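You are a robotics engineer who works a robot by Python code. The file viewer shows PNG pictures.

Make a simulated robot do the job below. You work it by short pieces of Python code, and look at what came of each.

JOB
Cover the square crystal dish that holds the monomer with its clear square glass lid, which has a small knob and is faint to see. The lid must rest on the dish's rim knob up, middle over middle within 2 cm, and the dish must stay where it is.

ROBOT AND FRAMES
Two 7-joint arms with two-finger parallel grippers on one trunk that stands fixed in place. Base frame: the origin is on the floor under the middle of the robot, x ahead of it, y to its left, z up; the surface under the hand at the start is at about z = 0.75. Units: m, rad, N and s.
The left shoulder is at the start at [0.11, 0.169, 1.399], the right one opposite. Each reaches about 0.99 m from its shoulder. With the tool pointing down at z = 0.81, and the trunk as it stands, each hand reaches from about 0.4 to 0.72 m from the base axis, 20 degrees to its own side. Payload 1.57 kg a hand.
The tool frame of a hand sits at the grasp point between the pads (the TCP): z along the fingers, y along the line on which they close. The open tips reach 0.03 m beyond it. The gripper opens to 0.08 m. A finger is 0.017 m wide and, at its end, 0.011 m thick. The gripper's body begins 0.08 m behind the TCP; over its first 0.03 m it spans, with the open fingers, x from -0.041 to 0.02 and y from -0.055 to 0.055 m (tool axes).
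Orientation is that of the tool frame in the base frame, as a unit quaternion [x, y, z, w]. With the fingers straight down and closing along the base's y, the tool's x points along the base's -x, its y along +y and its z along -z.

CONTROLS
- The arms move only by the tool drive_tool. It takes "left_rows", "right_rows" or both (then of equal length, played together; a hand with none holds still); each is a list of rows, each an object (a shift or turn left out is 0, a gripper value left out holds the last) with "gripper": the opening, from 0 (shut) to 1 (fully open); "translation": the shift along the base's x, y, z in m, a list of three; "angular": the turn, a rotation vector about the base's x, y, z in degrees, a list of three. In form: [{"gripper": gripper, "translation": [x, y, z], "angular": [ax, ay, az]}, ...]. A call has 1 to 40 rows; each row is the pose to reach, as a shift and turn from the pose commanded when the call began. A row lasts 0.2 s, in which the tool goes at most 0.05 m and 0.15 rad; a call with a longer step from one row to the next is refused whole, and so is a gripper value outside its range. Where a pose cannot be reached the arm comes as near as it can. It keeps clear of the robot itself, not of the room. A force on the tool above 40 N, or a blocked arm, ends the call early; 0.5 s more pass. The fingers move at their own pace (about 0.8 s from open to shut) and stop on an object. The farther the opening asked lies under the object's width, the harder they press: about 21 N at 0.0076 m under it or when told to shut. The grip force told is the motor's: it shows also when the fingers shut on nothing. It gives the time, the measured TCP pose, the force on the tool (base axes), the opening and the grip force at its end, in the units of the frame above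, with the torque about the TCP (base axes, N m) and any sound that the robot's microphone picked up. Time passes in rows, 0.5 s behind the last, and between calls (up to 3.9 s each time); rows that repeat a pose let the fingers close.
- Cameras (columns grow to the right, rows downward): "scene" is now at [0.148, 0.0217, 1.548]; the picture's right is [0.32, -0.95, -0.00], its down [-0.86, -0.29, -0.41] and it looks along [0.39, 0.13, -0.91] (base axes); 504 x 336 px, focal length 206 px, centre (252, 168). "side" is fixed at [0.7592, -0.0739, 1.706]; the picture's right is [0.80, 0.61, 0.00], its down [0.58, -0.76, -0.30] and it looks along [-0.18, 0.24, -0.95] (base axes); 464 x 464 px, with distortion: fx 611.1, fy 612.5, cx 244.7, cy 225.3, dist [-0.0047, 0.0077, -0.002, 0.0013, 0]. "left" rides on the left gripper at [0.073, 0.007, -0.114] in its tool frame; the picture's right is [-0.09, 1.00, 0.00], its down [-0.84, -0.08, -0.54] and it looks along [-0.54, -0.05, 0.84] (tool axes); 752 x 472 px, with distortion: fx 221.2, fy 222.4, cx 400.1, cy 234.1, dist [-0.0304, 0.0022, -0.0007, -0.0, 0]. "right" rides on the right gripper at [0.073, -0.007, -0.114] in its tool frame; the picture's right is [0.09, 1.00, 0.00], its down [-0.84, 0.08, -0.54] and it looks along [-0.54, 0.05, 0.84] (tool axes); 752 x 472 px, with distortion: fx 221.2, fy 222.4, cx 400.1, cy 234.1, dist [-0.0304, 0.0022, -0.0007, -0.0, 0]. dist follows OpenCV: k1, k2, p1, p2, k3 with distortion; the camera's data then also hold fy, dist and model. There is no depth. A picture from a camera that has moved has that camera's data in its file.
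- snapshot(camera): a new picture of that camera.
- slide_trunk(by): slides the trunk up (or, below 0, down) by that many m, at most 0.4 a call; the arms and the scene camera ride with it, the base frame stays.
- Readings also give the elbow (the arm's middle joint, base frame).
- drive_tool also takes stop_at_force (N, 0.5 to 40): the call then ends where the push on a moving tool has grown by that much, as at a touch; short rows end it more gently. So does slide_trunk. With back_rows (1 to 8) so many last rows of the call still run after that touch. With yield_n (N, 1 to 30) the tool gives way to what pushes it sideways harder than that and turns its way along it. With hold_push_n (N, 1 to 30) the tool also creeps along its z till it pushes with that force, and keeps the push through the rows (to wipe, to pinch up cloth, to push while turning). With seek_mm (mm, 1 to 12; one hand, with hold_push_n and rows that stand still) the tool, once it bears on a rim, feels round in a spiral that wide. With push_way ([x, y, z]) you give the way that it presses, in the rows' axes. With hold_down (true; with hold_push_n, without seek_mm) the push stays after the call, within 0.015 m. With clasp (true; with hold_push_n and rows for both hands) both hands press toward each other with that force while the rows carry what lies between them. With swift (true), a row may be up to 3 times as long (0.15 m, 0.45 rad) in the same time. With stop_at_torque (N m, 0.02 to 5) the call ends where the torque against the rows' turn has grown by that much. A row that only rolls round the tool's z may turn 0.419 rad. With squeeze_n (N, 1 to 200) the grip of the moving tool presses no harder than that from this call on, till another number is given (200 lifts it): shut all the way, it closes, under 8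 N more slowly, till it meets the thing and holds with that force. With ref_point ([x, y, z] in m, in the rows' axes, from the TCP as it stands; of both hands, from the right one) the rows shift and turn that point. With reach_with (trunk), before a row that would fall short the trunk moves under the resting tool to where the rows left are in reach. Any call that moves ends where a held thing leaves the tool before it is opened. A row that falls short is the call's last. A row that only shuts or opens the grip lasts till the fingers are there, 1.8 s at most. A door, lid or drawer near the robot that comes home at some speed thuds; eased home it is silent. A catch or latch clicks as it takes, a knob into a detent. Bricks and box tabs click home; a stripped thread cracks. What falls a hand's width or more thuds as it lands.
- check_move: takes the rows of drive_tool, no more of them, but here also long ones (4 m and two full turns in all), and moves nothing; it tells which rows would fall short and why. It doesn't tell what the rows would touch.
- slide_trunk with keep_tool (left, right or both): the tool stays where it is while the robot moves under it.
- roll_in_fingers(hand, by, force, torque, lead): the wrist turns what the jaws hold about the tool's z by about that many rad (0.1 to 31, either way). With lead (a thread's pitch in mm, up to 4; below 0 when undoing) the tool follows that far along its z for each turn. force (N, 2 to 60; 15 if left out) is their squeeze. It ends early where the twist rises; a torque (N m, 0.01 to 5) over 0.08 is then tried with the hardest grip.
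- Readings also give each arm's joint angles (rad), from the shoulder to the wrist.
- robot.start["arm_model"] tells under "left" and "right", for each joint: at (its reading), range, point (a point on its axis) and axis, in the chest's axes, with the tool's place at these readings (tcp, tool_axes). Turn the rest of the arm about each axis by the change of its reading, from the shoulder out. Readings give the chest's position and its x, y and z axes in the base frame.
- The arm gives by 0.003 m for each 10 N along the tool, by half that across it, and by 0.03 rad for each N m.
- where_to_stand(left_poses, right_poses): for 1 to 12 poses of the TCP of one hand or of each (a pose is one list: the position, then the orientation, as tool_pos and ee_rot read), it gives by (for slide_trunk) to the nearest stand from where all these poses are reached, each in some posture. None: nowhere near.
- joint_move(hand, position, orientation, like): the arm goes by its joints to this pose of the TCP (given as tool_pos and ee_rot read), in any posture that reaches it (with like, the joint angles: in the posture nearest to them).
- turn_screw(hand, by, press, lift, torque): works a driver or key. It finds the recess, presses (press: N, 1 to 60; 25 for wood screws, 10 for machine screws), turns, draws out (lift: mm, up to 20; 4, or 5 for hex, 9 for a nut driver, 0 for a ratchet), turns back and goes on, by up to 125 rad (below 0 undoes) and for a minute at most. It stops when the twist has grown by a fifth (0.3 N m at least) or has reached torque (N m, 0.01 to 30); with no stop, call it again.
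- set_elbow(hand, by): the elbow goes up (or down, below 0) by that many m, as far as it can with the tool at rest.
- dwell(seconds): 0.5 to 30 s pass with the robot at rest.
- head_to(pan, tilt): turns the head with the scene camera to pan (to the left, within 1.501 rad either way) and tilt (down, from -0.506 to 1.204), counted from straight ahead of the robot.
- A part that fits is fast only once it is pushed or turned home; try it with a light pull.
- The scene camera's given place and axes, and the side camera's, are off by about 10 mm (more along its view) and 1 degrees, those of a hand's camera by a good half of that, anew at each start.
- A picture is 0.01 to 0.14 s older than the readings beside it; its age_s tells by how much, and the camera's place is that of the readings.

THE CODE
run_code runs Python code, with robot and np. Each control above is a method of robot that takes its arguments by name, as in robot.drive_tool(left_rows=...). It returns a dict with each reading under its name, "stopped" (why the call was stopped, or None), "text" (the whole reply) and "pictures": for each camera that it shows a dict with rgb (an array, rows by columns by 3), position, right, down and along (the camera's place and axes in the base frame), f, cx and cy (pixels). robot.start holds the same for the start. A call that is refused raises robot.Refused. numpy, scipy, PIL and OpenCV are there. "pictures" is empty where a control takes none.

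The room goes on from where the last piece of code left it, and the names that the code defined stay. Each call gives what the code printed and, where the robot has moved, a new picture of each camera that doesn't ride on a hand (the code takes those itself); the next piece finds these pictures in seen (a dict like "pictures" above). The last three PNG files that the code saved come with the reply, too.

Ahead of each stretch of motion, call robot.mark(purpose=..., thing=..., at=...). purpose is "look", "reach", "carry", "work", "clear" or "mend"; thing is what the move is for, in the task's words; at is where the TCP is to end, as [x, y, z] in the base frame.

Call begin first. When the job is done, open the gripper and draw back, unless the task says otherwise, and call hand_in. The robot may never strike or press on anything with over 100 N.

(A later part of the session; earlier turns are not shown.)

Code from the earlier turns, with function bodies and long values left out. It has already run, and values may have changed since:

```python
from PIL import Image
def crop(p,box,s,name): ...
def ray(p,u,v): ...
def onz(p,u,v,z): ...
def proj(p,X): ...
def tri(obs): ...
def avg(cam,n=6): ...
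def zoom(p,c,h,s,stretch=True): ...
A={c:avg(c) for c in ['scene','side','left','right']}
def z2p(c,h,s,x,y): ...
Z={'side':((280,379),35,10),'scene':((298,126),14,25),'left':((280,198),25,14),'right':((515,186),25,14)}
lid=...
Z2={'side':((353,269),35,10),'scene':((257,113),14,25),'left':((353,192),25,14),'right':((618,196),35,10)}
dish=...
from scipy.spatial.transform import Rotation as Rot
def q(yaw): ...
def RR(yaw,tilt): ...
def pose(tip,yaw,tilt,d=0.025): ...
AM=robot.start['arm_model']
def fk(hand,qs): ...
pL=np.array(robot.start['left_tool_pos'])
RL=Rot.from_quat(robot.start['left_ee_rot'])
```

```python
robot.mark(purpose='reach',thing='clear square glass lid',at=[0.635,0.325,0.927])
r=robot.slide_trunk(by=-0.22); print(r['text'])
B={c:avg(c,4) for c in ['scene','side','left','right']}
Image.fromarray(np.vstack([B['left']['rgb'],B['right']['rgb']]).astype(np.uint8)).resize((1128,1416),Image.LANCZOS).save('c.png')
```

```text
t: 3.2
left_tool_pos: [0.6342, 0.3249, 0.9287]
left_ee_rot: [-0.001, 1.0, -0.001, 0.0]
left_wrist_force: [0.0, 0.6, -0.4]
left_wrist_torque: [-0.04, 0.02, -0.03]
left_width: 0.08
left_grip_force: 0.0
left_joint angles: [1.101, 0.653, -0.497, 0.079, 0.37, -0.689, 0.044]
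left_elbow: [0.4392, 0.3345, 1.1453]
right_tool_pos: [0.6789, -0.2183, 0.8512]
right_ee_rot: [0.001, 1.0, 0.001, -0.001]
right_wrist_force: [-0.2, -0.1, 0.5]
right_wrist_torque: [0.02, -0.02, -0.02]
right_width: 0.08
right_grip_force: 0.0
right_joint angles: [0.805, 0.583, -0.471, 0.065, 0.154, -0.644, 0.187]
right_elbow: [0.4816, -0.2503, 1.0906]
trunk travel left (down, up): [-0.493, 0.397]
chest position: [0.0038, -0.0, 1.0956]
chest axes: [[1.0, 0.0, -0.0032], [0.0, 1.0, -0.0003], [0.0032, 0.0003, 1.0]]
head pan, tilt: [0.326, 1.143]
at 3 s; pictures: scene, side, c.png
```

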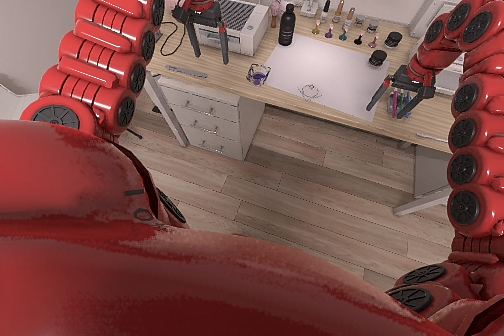

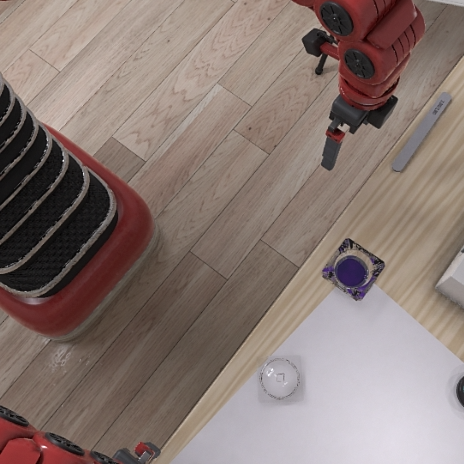

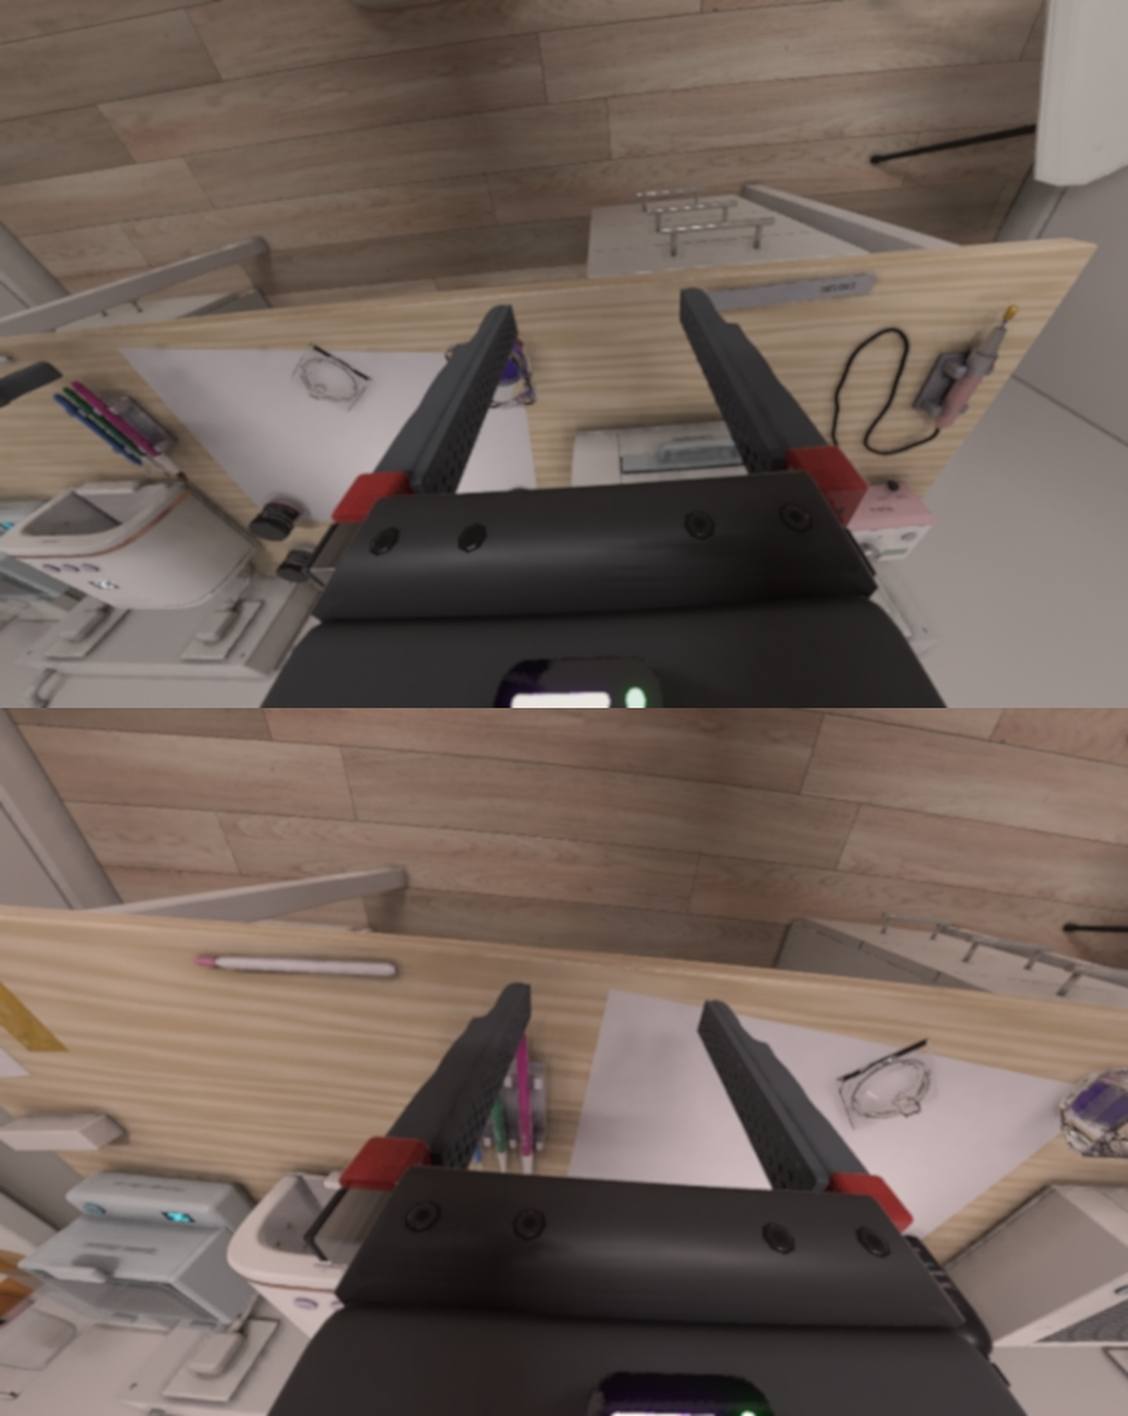

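```python
cur={'p':np.array(r['left_tool_pos']),'R':Rot.from_quat(r['left_ee_rot'])}
def mkrows(poses,grips=None):
    rows=[]
    for i,(p,R) in enumerate(poses):
        d={'translation':(np.array(p)-cur['p']).tolist(),'angular':(R*cur['R'].inv()).as_rotvec(degrees=True).tolist()}
        if grips is not None: d['gripper']=float(grips[i])
        rows.append(d)
    return rows
def line(p1,R1,n,ease=True):
    out=[]; rv=(R1*cur['R'].inv()).as_rotvec()
    for i in range(1,n+1):
        s=i/n
        if ease: s=0.5*s+0.5*(3*s*s-2*s**3)
        out.append((cur['p']+s*(np.array(p1)-cur['p']),Rot.from_rotvec(rv*s)*cur['R']))
    return out
def go(poses,grips=None,**kw):
    rows=mkrows(poses,grips)
    r=robot.drive_tool(left_rows=rows,**kw)
    cur['p']=np.array(poses[-1][0]); cur['R']=poses[-1][1]
    print(r['text'])
    print('err',(np.array(r['left_tool_pos'])-cur['p']).round(4),(Rot.from_quat(r['left_ee_rot'])*cur['R'].inv()).as_rotvec(degrees=True).round(2))
    return r
TILT=15
pre=pose([0.752,0.012,0.78],-50,TILT,0.10)
mid=np.array([0.690,0.215,0.91]); Rm=RR(-18,7)
ps=line(mid,Rm,5)
print(robot.check_move(left_rows=mkrows(ps+[(np.array(pre[:3]),RR(-50,TILT))]))['text'])
robot.mark(purpose='reach',thing='clear square glass lid',at=pre[:3])
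r=go(ps)
C={c:avg(c,4) for c in ['side','left']}
Image.fromarray(C['left']['rgb'].astype(np.uint8)).resize((1504,944),Image.LANCZOS).save('c.png')
```

```text
every row is in reach
t: 5.4
left_tool_pos: [0.6888, 0.2151, 0.9099]
left_ee_rot: [0.156, 0.986, -0.007, 0.062]
left_wrist_force: [-0.1, -0.3, -0.2]
left_wrist_torque: [0.01, -0.01, 0.01]
left_width: 0.08
left_grip_force: 0.1
left_joint angles: [0.883, 0.641, -0.485, 0.082, 0.335, -0.651, -0.089]
left_elbow: [0.467, 0.269, 1.1208]
right_tool_pos: [0.6794, -0.218, 0.8494]
right_ee_rot: [0.001, 1.0, 0.001, -0.001]
right_wrist_force: [-0.2, -0.7, -0.3]
right_wrist_torque: [0.01, 0.02, -0.01]
right_width: 0.08
right_grip_force: 0.1
right_joint angles: [0.791, 0.606, -0.457, 0.058, 0.208, -0.649, 0.188]
right_elbow: [0.4846, -0.2536, 1.088]
left joints allow a turn about the tool's z of: [2.793, -2.967]
trunk travel left (down, up): [-0.493, 0.397]
chest position: [0.0026, 0.0004, 1.0748]
chest axes: [[1.0, -0.0001, -0.0034], [0.0, 1.0, -0.0001], [0.0034, 0.0001, 1.0]]
head pan, tilt: [0.326, 1.143]
err [-0.0012  0.0001 -0.0001] [ 0.26 -0.24  0.04]
at 5 s; pictures: scene, side, c.png
```

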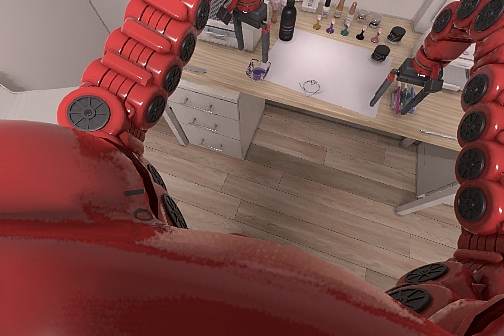

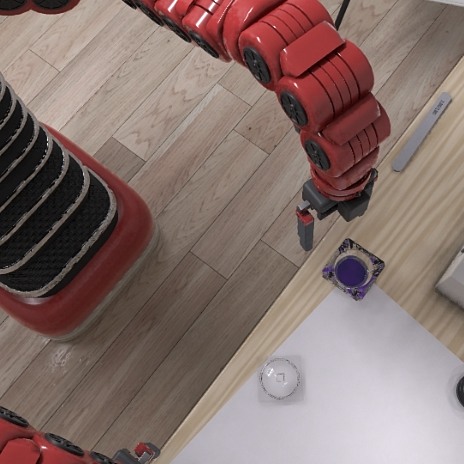

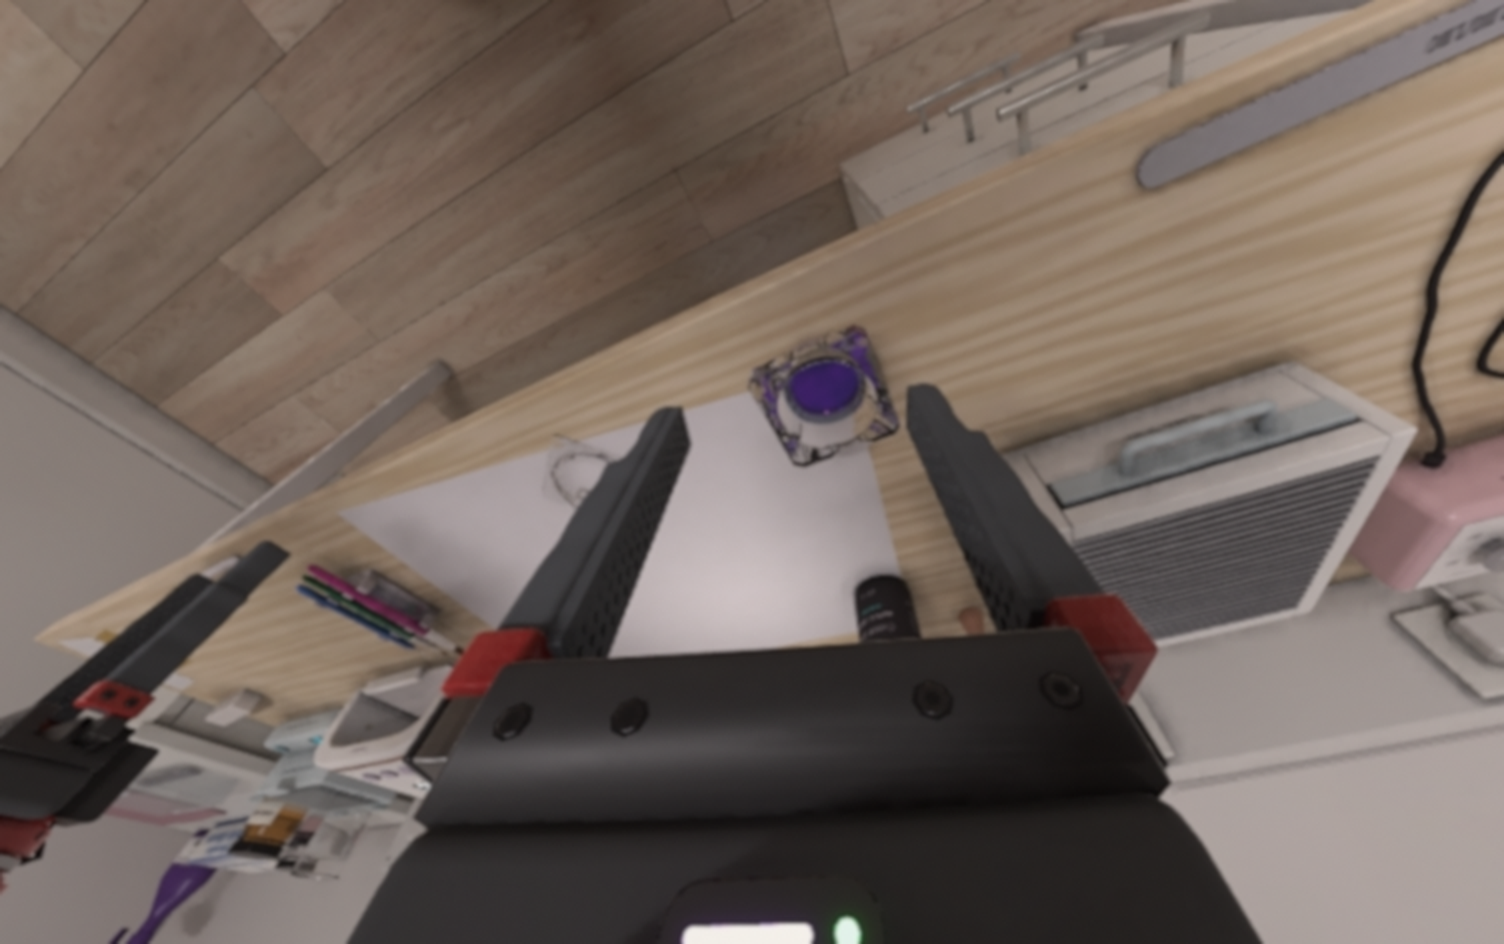

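```python
rC=r
robot.mark(purpose='reach',thing='clear square glass lid',at=pre[:3])
r=go(line(pre[:3],RR(-50,TILT),8)); rD=r
D={c:avg(c,5) for c in ['side','left','right','scene']}
Image.fromarray(D['left']['rgb'].astype(np.uint8)).resize((1504,944),Image.LANCZOS).save('c.png')
uv=proj(D['left'],[0.752,0.012,0.77])[0].round().astype(int); print(uv)
Image.fromarray(zoom(D['left'],tuple(uv),60,10)).save('a.png')
Image.fromarray(zoom(C['left'],(412,198),50,12)).save('b.png')
```

```text
t: 7.6
left_tool_pos: [0.733, 0.0317, 0.8774]
left_ee_rot: [0.419, 0.898, -0.057, 0.117]
left_wrist_force: [0.6, -0.3, -0.3]
left_wrist_torque: [0.01, 0.02, -0.01]
left_width: 0.08
left_grip_force: 0.1
left_joint angles: [0.38, 0.609, -0.337, 0.047, 0.307, -0.574, -0.494]
left_elbow: [0.5092, 0.1513, 1.0939]
right_tool_pos: [0.6789, -0.2182, 0.8492]
right_ee_rot: [0.001, 1.0, 0.002, -0.001]
right_wrist_force: [-0.6, -0.4, 0.2]
right_wrist_torque: [-0.01, 0.01, 0.0]
right_width: 0.08
right_grip_force: 0.1
right_joint angles: [0.794, 0.604, -0.459, 0.061, 0.208, -0.651, 0.192]
right_elbow: [0.4846, -0.2528, 1.0851]
left joints allow a turn about the tool's z of: [2.443, -3.491]
trunk travel left (down, up): [-0.474, 0.416]
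chest position: [0.0049, -0.0007, 1.0732]
chest axes: [[1.0, 0.0001, -0.0036], [-0.0001, 1.0, 0.0004], [0.0036, -0.0004, 1.0]]
head pan, tilt: [0.326, 1.143]
err [-0.0024 -0.0001  0.0008] [-0.13  0.21 -0.06]
[401 172]
at 8 s; pictures: scene, side, c.png, a.png, b.png
```

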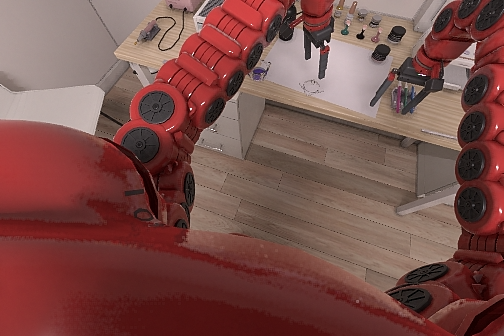

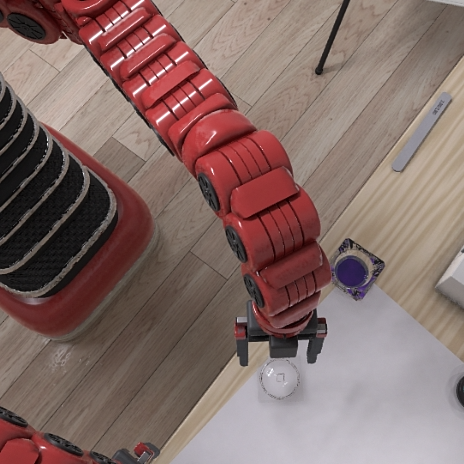

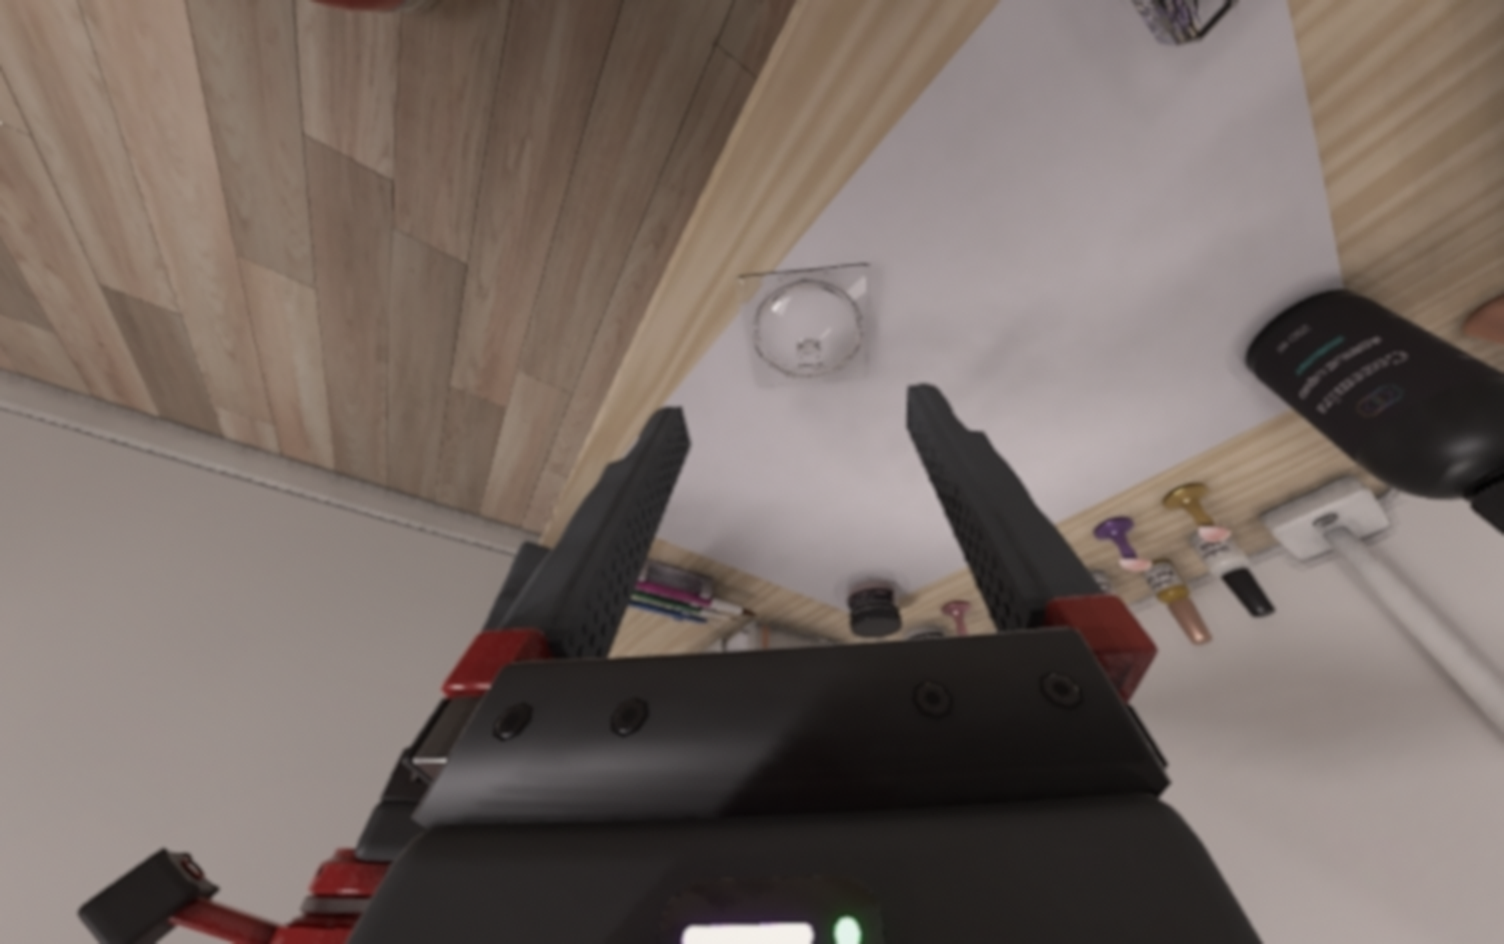

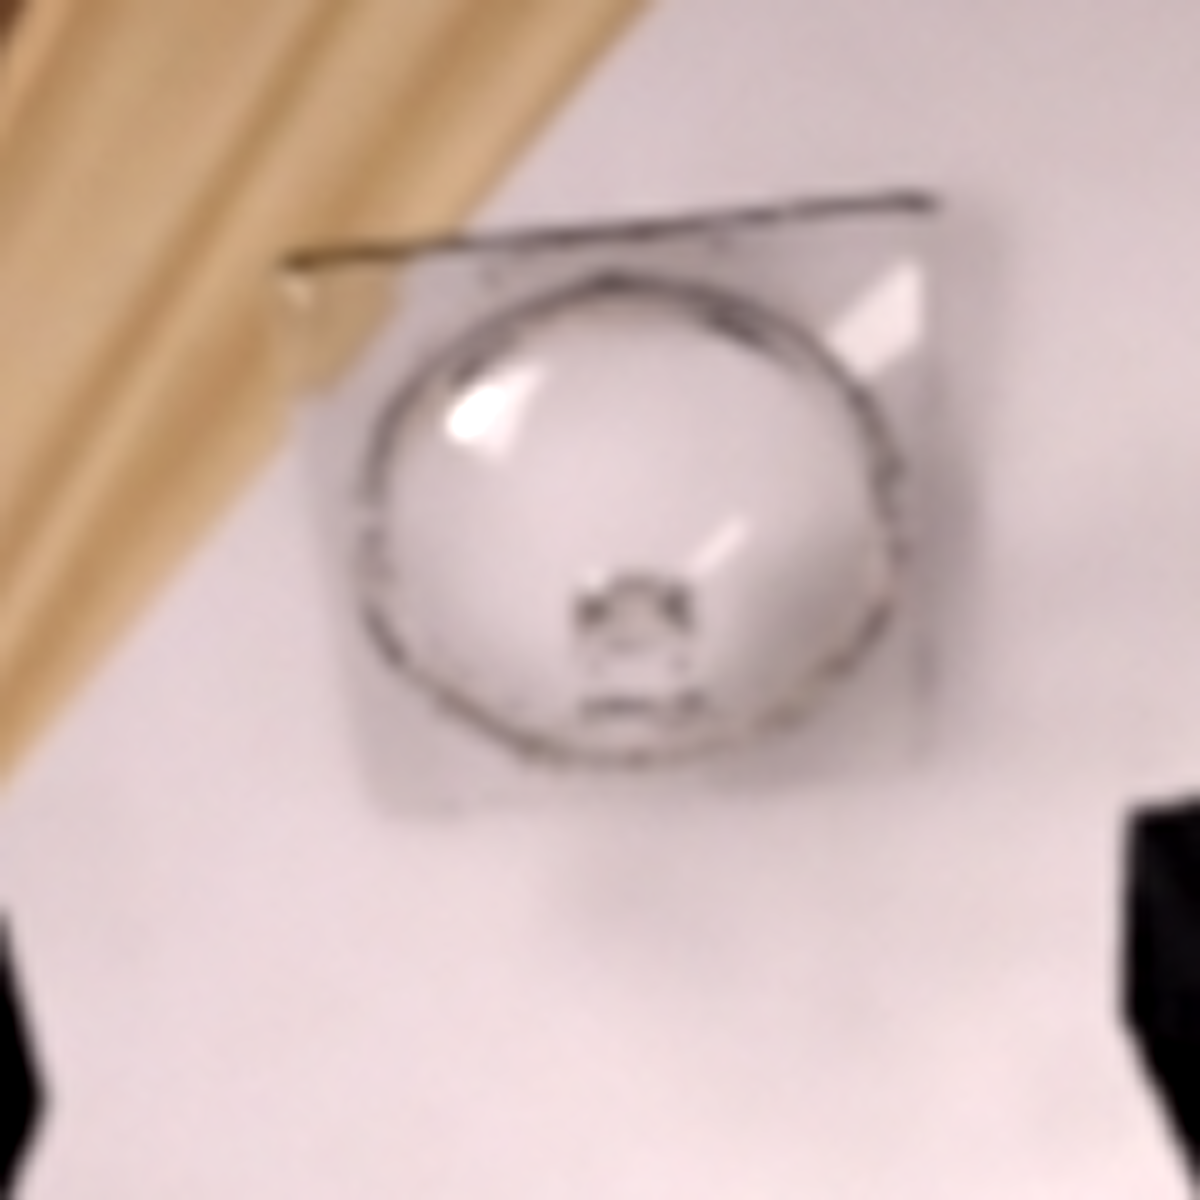

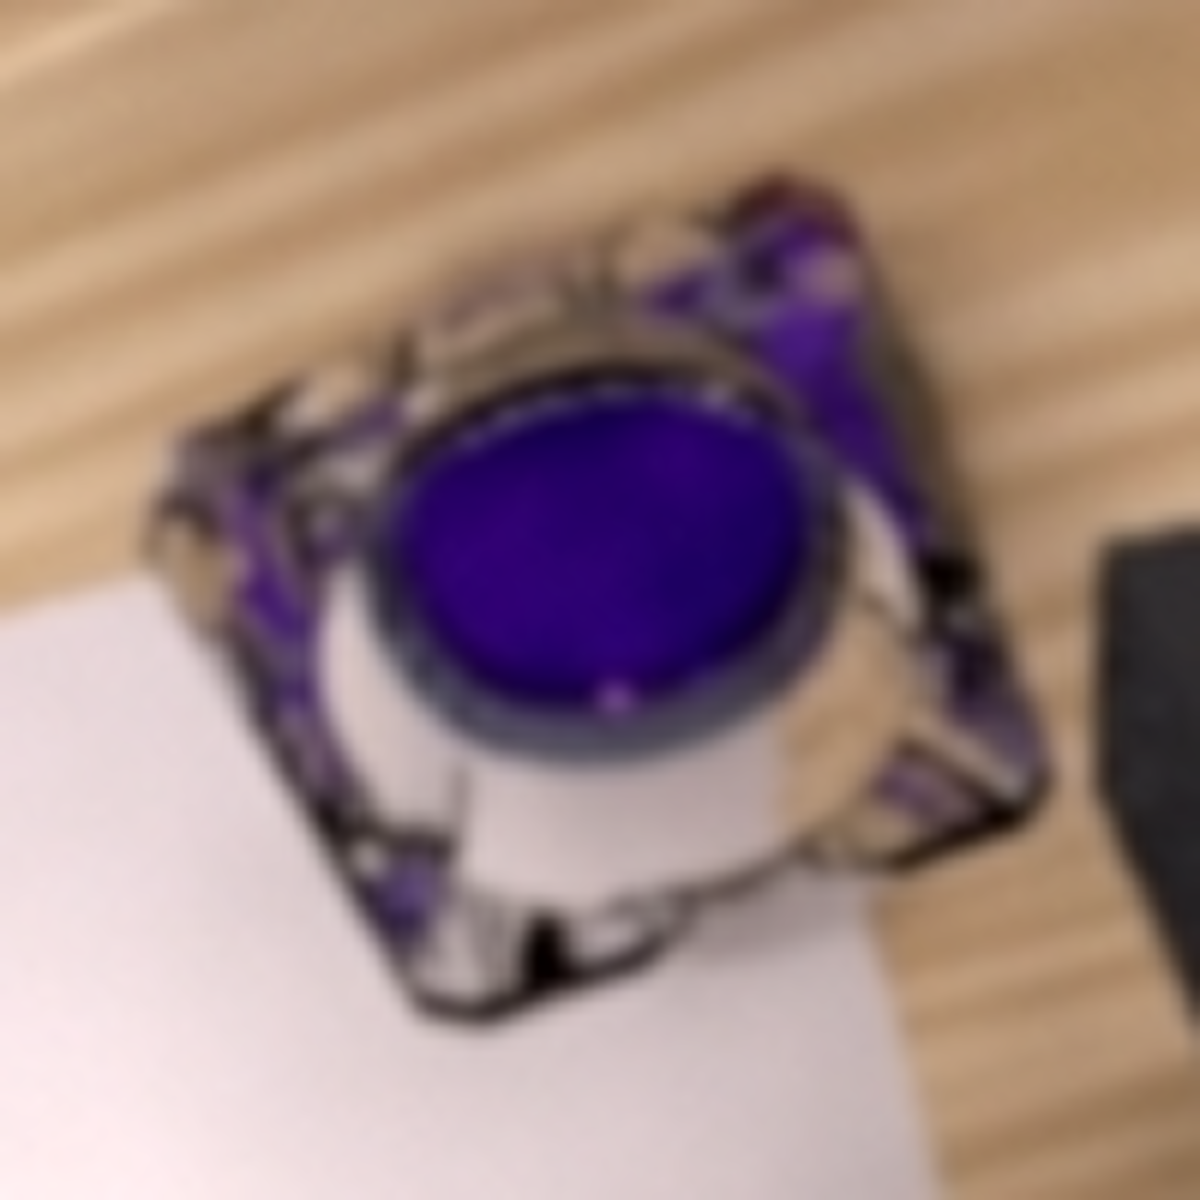

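```python
Image.fromarray(np.vstack([np.hstack([zoom(B['right'],(590,251),35,10),zoom(D['right'],(590,251),35,10)]),np.hstack([zoom(B['left'],(220,252),35,10),zoom(D['scene'],(312,84),17,20,True)[:680,:680].repeat(1,0)[np.linspace(0,679,700).astype(int)][:,np.linspace(0,679,700).astype(int)]])])).save('a.png')
Image.fromarray(np.vstack([np.hstack([zoom(D['left'],(330,225),35,10),zoom(D['left'],(470,215),35,10)]),np.hstack([zoom(D['side'],(250,345),35,10),zoom(D['side'],(310,345),35,10)])])).save('b.png')
def tool(r,h='left'): return np.array(r[h+'_tool_pos']),Rot.from_quat(r[h+'_ee_rot']).as_matrix()
p,Rm=tool(rD)
for sy in (-1,1):
  for x in (0.0085,-0.0085):
    for y in (0.04,0.051):
        X=p+Rm@[x,sy*y,0.03]; print(x,sy*y,proj(D['left'],X).round(1),proj(D['side'],X).round(1))
```

```text
0.0085 -0.04 [[341.7 202.5]] [[246.9 346. ]]
0.0085 -0.051 [[326.7 203.9]] [[239.  346.3]]
-0.0085 -0.04 [[347.  223.2]] [[247.5 357.7]]
-0.0085 -0.051 [[332.8 224.4]] [[239.5 358.1]]
0.0085 0.04 [[454.8 192.6]] [[304.3 343.3]]
0.0085 0.051 [[470.7 191.2]] [[312.2 343. ]]
-0.0085 0.04 [[453.9 214.3]] [[305.5 355. ]]
-0.0085 0.051 [[468.9 213.1]] [[313.5 354.6]]
at 8 s; pictures: a.png, b.png
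```

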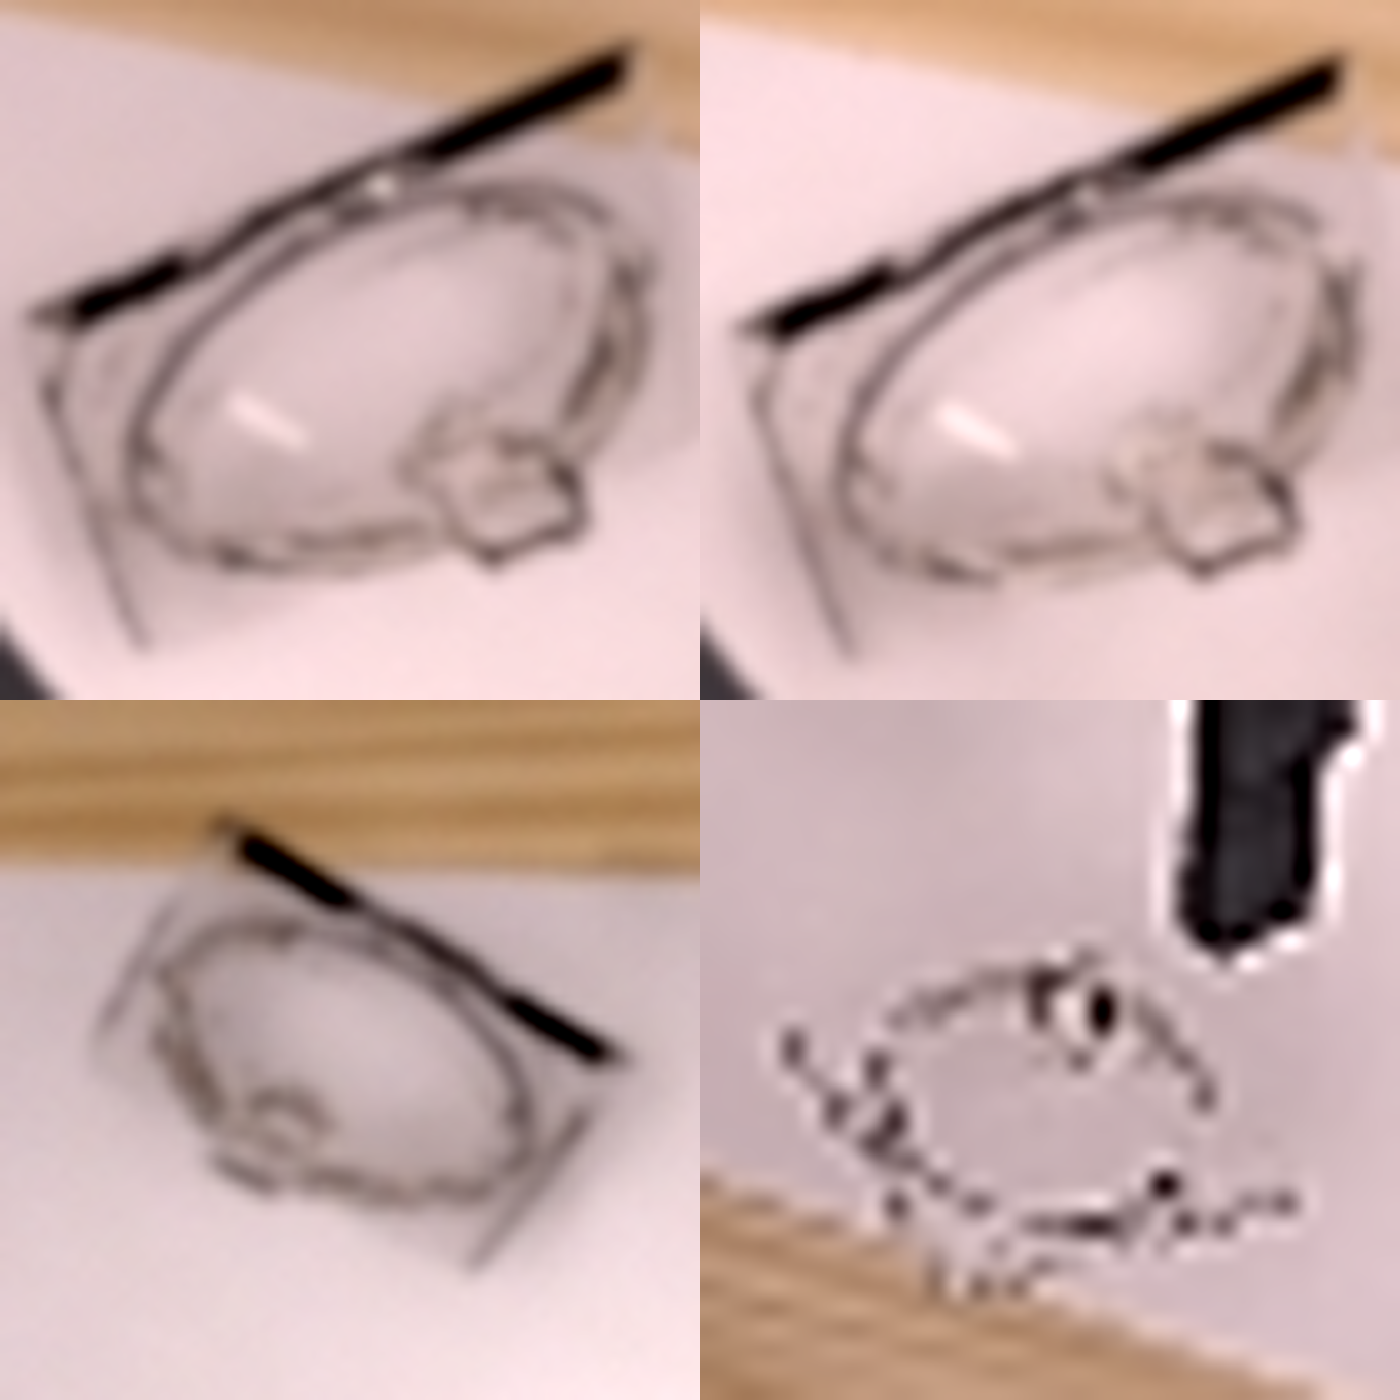

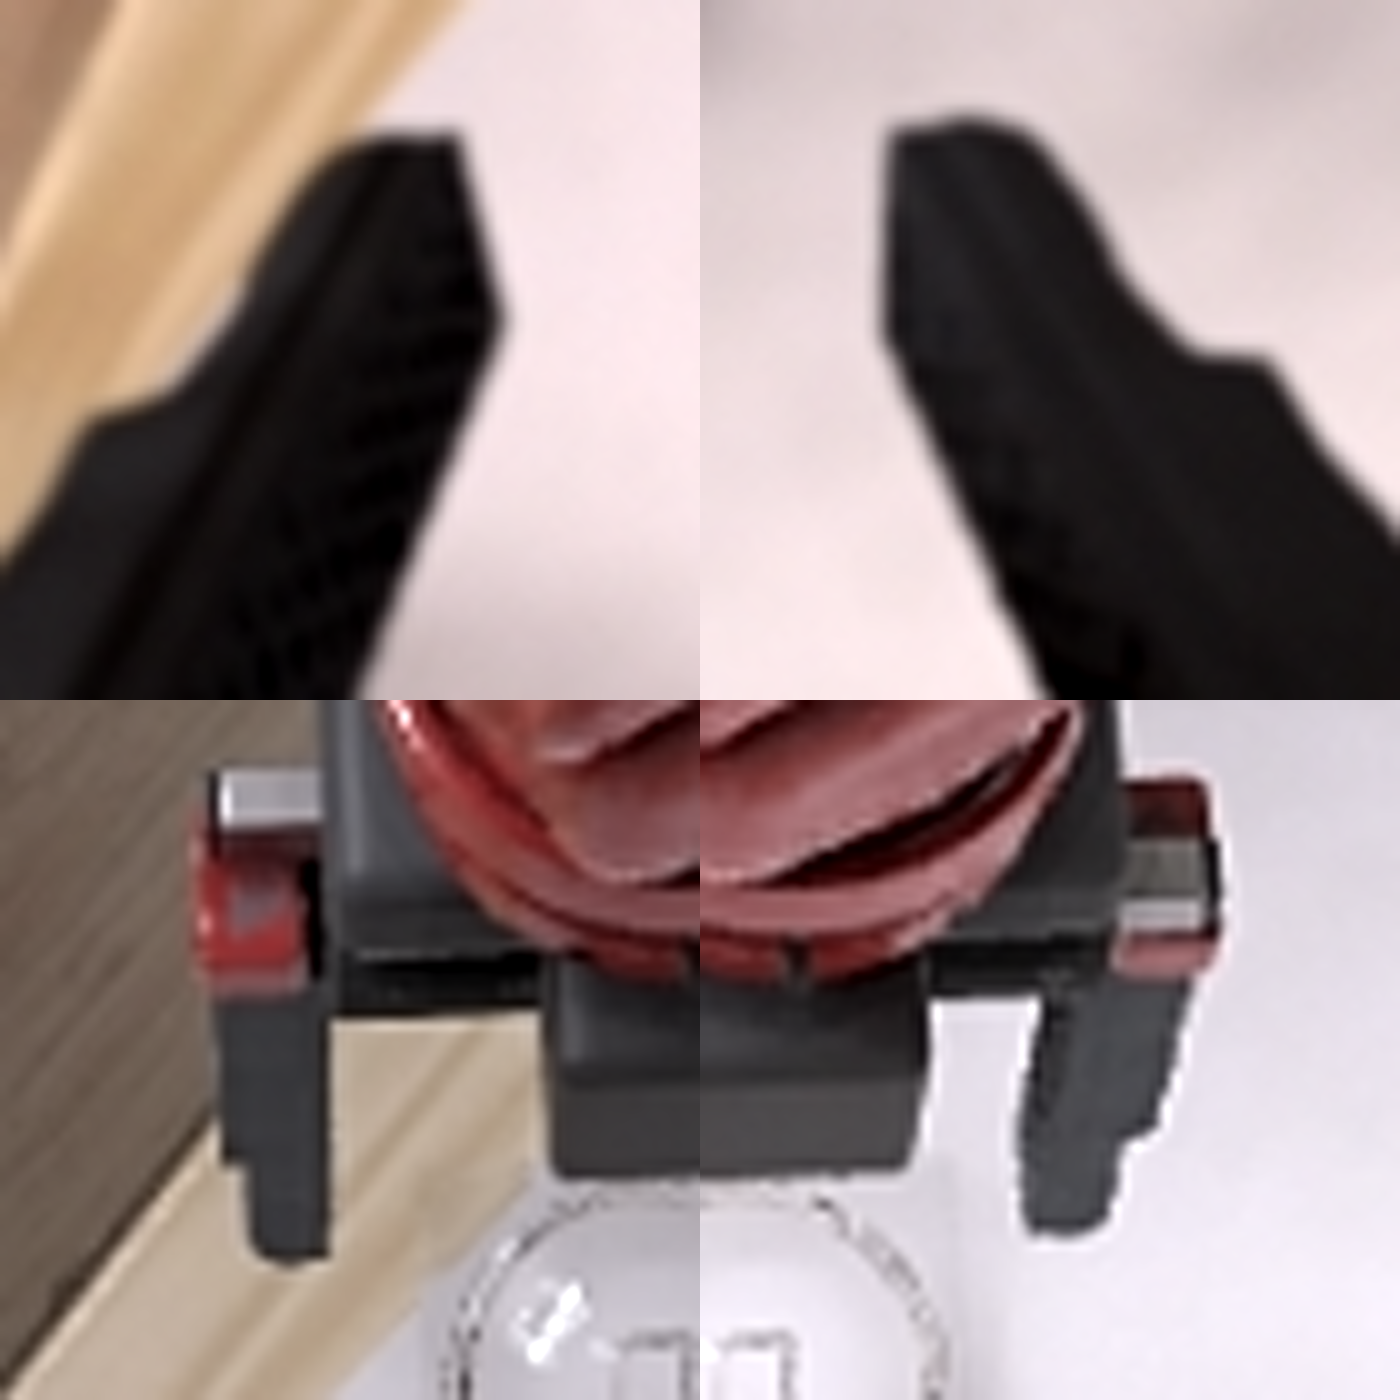

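```python
from scipy.optimize import least_squares
def adj(p,e):
    M=np.stack([p['right'],p['down'],p['along']],1)
    U,_,Vt=np.linalg.svd(M); M=U@Vt
    M2=M@Rot.from_rotvec(e[3:]).as_matrix()
    o=dict(p); o['position']=p['position']+M@e[:3]; o['right'],o['down'],o['along']=M2.T; return o
OBS=[]  # (cam, pic, name, uv, sigma)
for k,o in lid.items():
    for c,xy in o.items():
        if k=='knob': continue
        OBS.append((c,A[c],'L'+k,z2p(*Z[c],*xy),0.8))
OBS.append(('side',A['side'],'ktop',z2p(*Z['side'],358,332),0.6))
for k,xy in {'Lnear':(275,265),'L+y':(940,200),'Lfar':(935,755),'L-y':(378,818),'ktop':(640,675),'kbase':(633,612)}.items(): OBS.append(('left',D['left'],k,z2p((401,172),60,10,*xy),0.8))
for k,xy in {'L-y':(25,320),'Lnear':(640,40),'Lfar':(145,655),'ktop':(520,510),'kbase':(455,450)}.items(): OBS.append(('right',B['right'],k,z2p((590,251),35,10,*xy),0.8))
for k,xy in {'Lnear':(215,118),'L+y':(628,358),'Lfar':(470,572),'L-y':(98,355),'ktop':(255,460),'kbase':(285,420)}.items(): OBS.append(('left',B['left'],k,z2p((220,252),35,10,*xy),0.8))
for k,o in dish.items():
    for c,xy in o.items():
        if c in('side','left') or k.startswith('far'): OBS.append((c,A[c],'D'+k,z2p(*Z2[c],*xy),1.5))
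for k,xy in {'Dfar-y':(440,1045),'Dfar+y':(1068,800)}.items(): OBS.append(('left',C['left'],k,z2p((412,198),50,12,*xy),0.8))
p,Rm=tool(rD); FIX={}
for nm,tp,uv in [('f1',[.0085,-.04,.03],(340.7,202.7)),('f2',[-.0085,-.04,.03],(345,222)),('f3',[.0085,.04,.03],(453.5,192.5)),('f4',[-.0085,.04,.03],(452.8,213))]:
    FIX[nm]=p+Rm@tp; OBS.append(('left',D['left'],nm,uv,0.7))
OBS+= [('side',D['side'],'f2',(247.3,365),0.8),('side',D['side'],'f4',(307,362.5),0.8)]
CAMS=['left','right','side','scene']
def pts(x):
    lx,ly,lz,lyaw,lh,kt,kb,dx,dy,dz,dyaw,dh=x[24:36]; P=dict(FIX)
    def sq(cx,cy,z,yaw,h,a,b): c,s=np.cos(yaw),np.sin(yaw); return np.array([cx+h*(a*c-b*s),cy+h*(a*s+b*c),z])
    for k,(a,b) in {'Lnear':(-1,-1),'L+y':(-1,1),'Lfar':(1,1),'L-y':(1,-1)}.items(): P[k]=sq(lx,ly,lz,lyaw,lh,a,b)
    P['ktop']=np.array([lx,ly,kt]);P['kbase']=np.array([lx,ly,kb])
    for k,(a,b) in {'Dnear+y':(-1,1),'Dfar+y':(1,1),'Dfar-y':(1,-1),'Dnear-y':(-1,-1)}.items(): P[k]=sq(dx,dy,dz,dyaw,dh,a,b)
    return P
def res(x):
    P=pts(x); out=[]
    for c,p,k,uv,s in OBS:
        i=CAMS.index(c); out+=list((proj(adj(p,x[6*i:6*i+6]),P[k])[0]-uv)/s)
    for i,c in enumerate(CAMS):
        f=0.6 if i<2 else 1
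        out+=list(x[6*i:6*i+3]/(0.007*f))+list(x[6*i+3:6*i+6]/(0.012*f))
    return np.array(out)
x0=np.r_[np.zeros(24),0.752,0.012,0.757,np.radians(-50),0.033,0.787,0.777,0.745,0.206,0.80,0,0.035]
S=least_squares(res,x0,x_scale=0.01,loss='soft_l1'); x=S.x
sd=np.sqrt(np.diag(np.linalg.inv(S.jac.T@S.jac)))
print(x[:24].reshape(4,6).round(4)); print(x[24:].round(4),np.degrees(x[[27,34]])); print(sd[24:].round(4))
rr=res(x)
for j,(c,p,k,uv,s) in enumerate(OBS): print(c,k,(rr[2*j:2*j+2]*s).round(1),end='; ')
```

```text
[[ 0.      0.0002 -0.0009 -0.0015  0.0049  0.0024]
 [-0.0074  0.0059  0.004  -0.0085 -0.0118 -0.0028]
 [ 0.002  -0.0037  0.0056  0.0049 -0.0059 -0.0086]
 [-0.0021 -0.0001 -0.0018  0.0019 -0.0034 -0.006 ]]
[ 0.7566  0.0132  0.7549 -0.8707  0.0332  0.7796  0.7696  0.7472  0.2118
  0.7917  0.0234  0.0356] [-49.88615424   1.34269389]
[0.0007 0.0008 0.0017 0.0073 0.0003 0.0017 0.0017 0.0016 0.001  0.0025
 0.0185 0.0006]
side Lnear [0.3 0.7]; left Lnear [ 0.6 -0.4]; right Lnear [ 0.5 -0. ]; scene Lnear [-0.1  0.5]; side L+y [-0.2 -0. ]; left L+y [ 0.8 -0.2]; right L+y [-0.3 -1.4]; scene L+y [-0.3 -0.8]; side Lfar [-0.7 -0.3]; left Lfar [-0.1  0.3]; right Lfar [0.1 1.6]; scene Lfar [ 0.4 -0.1]; side L-y [ 0.1 -0. ]; left L-y [ 0.5 -1.2]; right L-y [-0.8  0.3]; scene L-y [ 0.5 -0. ]; side ktop [-0.1  0.3]; left Lnear [-0.6  0.1]; left L+y [ 0.6 -0.3]; left Lfar [-0.3  0.6]; left L-y [-0.  -0.7]; left ktop [ 0.1 -0.8]; left kbase [ 0.4 -0.1]; right L-y [-0.  0.]; right Lnear [-0.7  0.1]; right Lfar [ 0.2 -0.4]; right ktop [0.2 0. ]; right kbase [0.2 0.2]; left Lnear [0.2 0.4]; left L+y [-0.4  0.4]; left Lfar [-0.  0.]; left L-y [-1.4  0.9]; left ktop [-0.7 -0.1]; left kbase [ 0.6 -0.1]; side Dnear+y [-0.3 -0.9]; left Dnear+y [0.7 0.9]; side Dfar+y [ 0.2 -0.8]; left Dfar+y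 [ 1.3 -0.2]; right Dfar+y [0.6 0.2]; scene Dfar+y [-1.1  0.8]; side Dfar-y [-0.3 -0.1]; left Dfar-y [ 0.7 -0.8]; right Dfar-y [-0.7 -0.3]; scene Dfar-y [-1.   0.4]; side Dnear-y [-0.4  2. ]; left Dnear-y [-1.4  0.5]; left Dfar-y [ 0.2 -0.5]; left Dfar+y [-0.3  1.1]; left f1 [ 0.1 -0.6]; left f2 [1.1 0.7]; left f3 [-0.3 -0.4]; left f4 [-0.5  0.7]; side f2 [ 1.2 -0.5]; side f4 [ 0.  -0.2];
at 8 s; pictures: none, as the robot has not moved
```

```python
Rg=RR(-50,TILT); zt=Rg.as_matrix()[:,2]
K=np.array([0.7566,0.0132,0.7755])
grasp=K-0.0265*zt
off=np.array([0.002,0,-0.0005])
robot.mark(purpose='reach',thing='clear square glass lid (its knob)',at=grasp.tolist())
r=go(line(grasp-0.02*zt+off,Rg,5),np.linspace(1,0.38,6)[1:]); rE=r
print(np.array(r['left_tool_pos'])-(grasp-0.02*zt))
E={c:avg(c,5) for c in ['side','left','right','scene']}
uv=proj(E['left'],K)[0].round().astype(int); print(uv)
Image.fromarray(zoom(E['left'],tuple(uv),60,10)).save('a.png'); uvE=tuple(uv)
Image.fromarray(np.hstack([zoom(E['right'],(595,261),45,8),zoom(E['side'],(280,372),36,10)])).save('b.png')
```

```text
t: 9.3
left_tool_pos: [0.7493, 0.0241, 0.8189]
left_ee_rot: [0.42, 0.898, -0.056, 0.119]
left_wrist_force: [-0.1, -0.2, 0.4]
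left_wrist_torque: [0.0, -0.03, -0.01]
left_width: 0.0306
left_grip_force: 0.1
left_joint angles: [0.264, 0.592, -0.278, 0.005, 0.25, -0.513, -0.56]
left_elbow: [0.5168, 0.139, 1.0714]
right_tool_pos: [0.6789, -0.2182, 0.8491]
right_ee_rot: [0.001, 1.0, 0.002, -0.001]
right_wrist_force: [-0.1, 0.3, -0.3]
right_wrist_torque: [-0.02, -0.03, 0.02]
right_width: 0.08
right_grip_force: 0.1
right_joint angles: [0.794, 0.604, -0.459, 0.061, 0.208, -0.651, 0.192]
right_elbow: [0.4846, -0.2528, 1.0851]
left joints allow a turn about the tool's z of: [2.443, -3.84]
trunk travel left (down, up): [-0.474, 0.416]
chest position: [0.005, -0.0008, 1.0732]
chest axes: [[1.0, 0.0001, -0.0036], [-0.0001, 1.0, 0.0005], [0.0036, -0.0005, 1.0]]
head pan, tilt: [0.326, 1.143]
err [-0.0016  0.0017 -0.001 ] [-0.11 -0.05 -0.14]
[ 0.000436    0.00168059 -0.00151555]
[398 202]
at 9 s; pictures: scene, side, a.png, b.png
```

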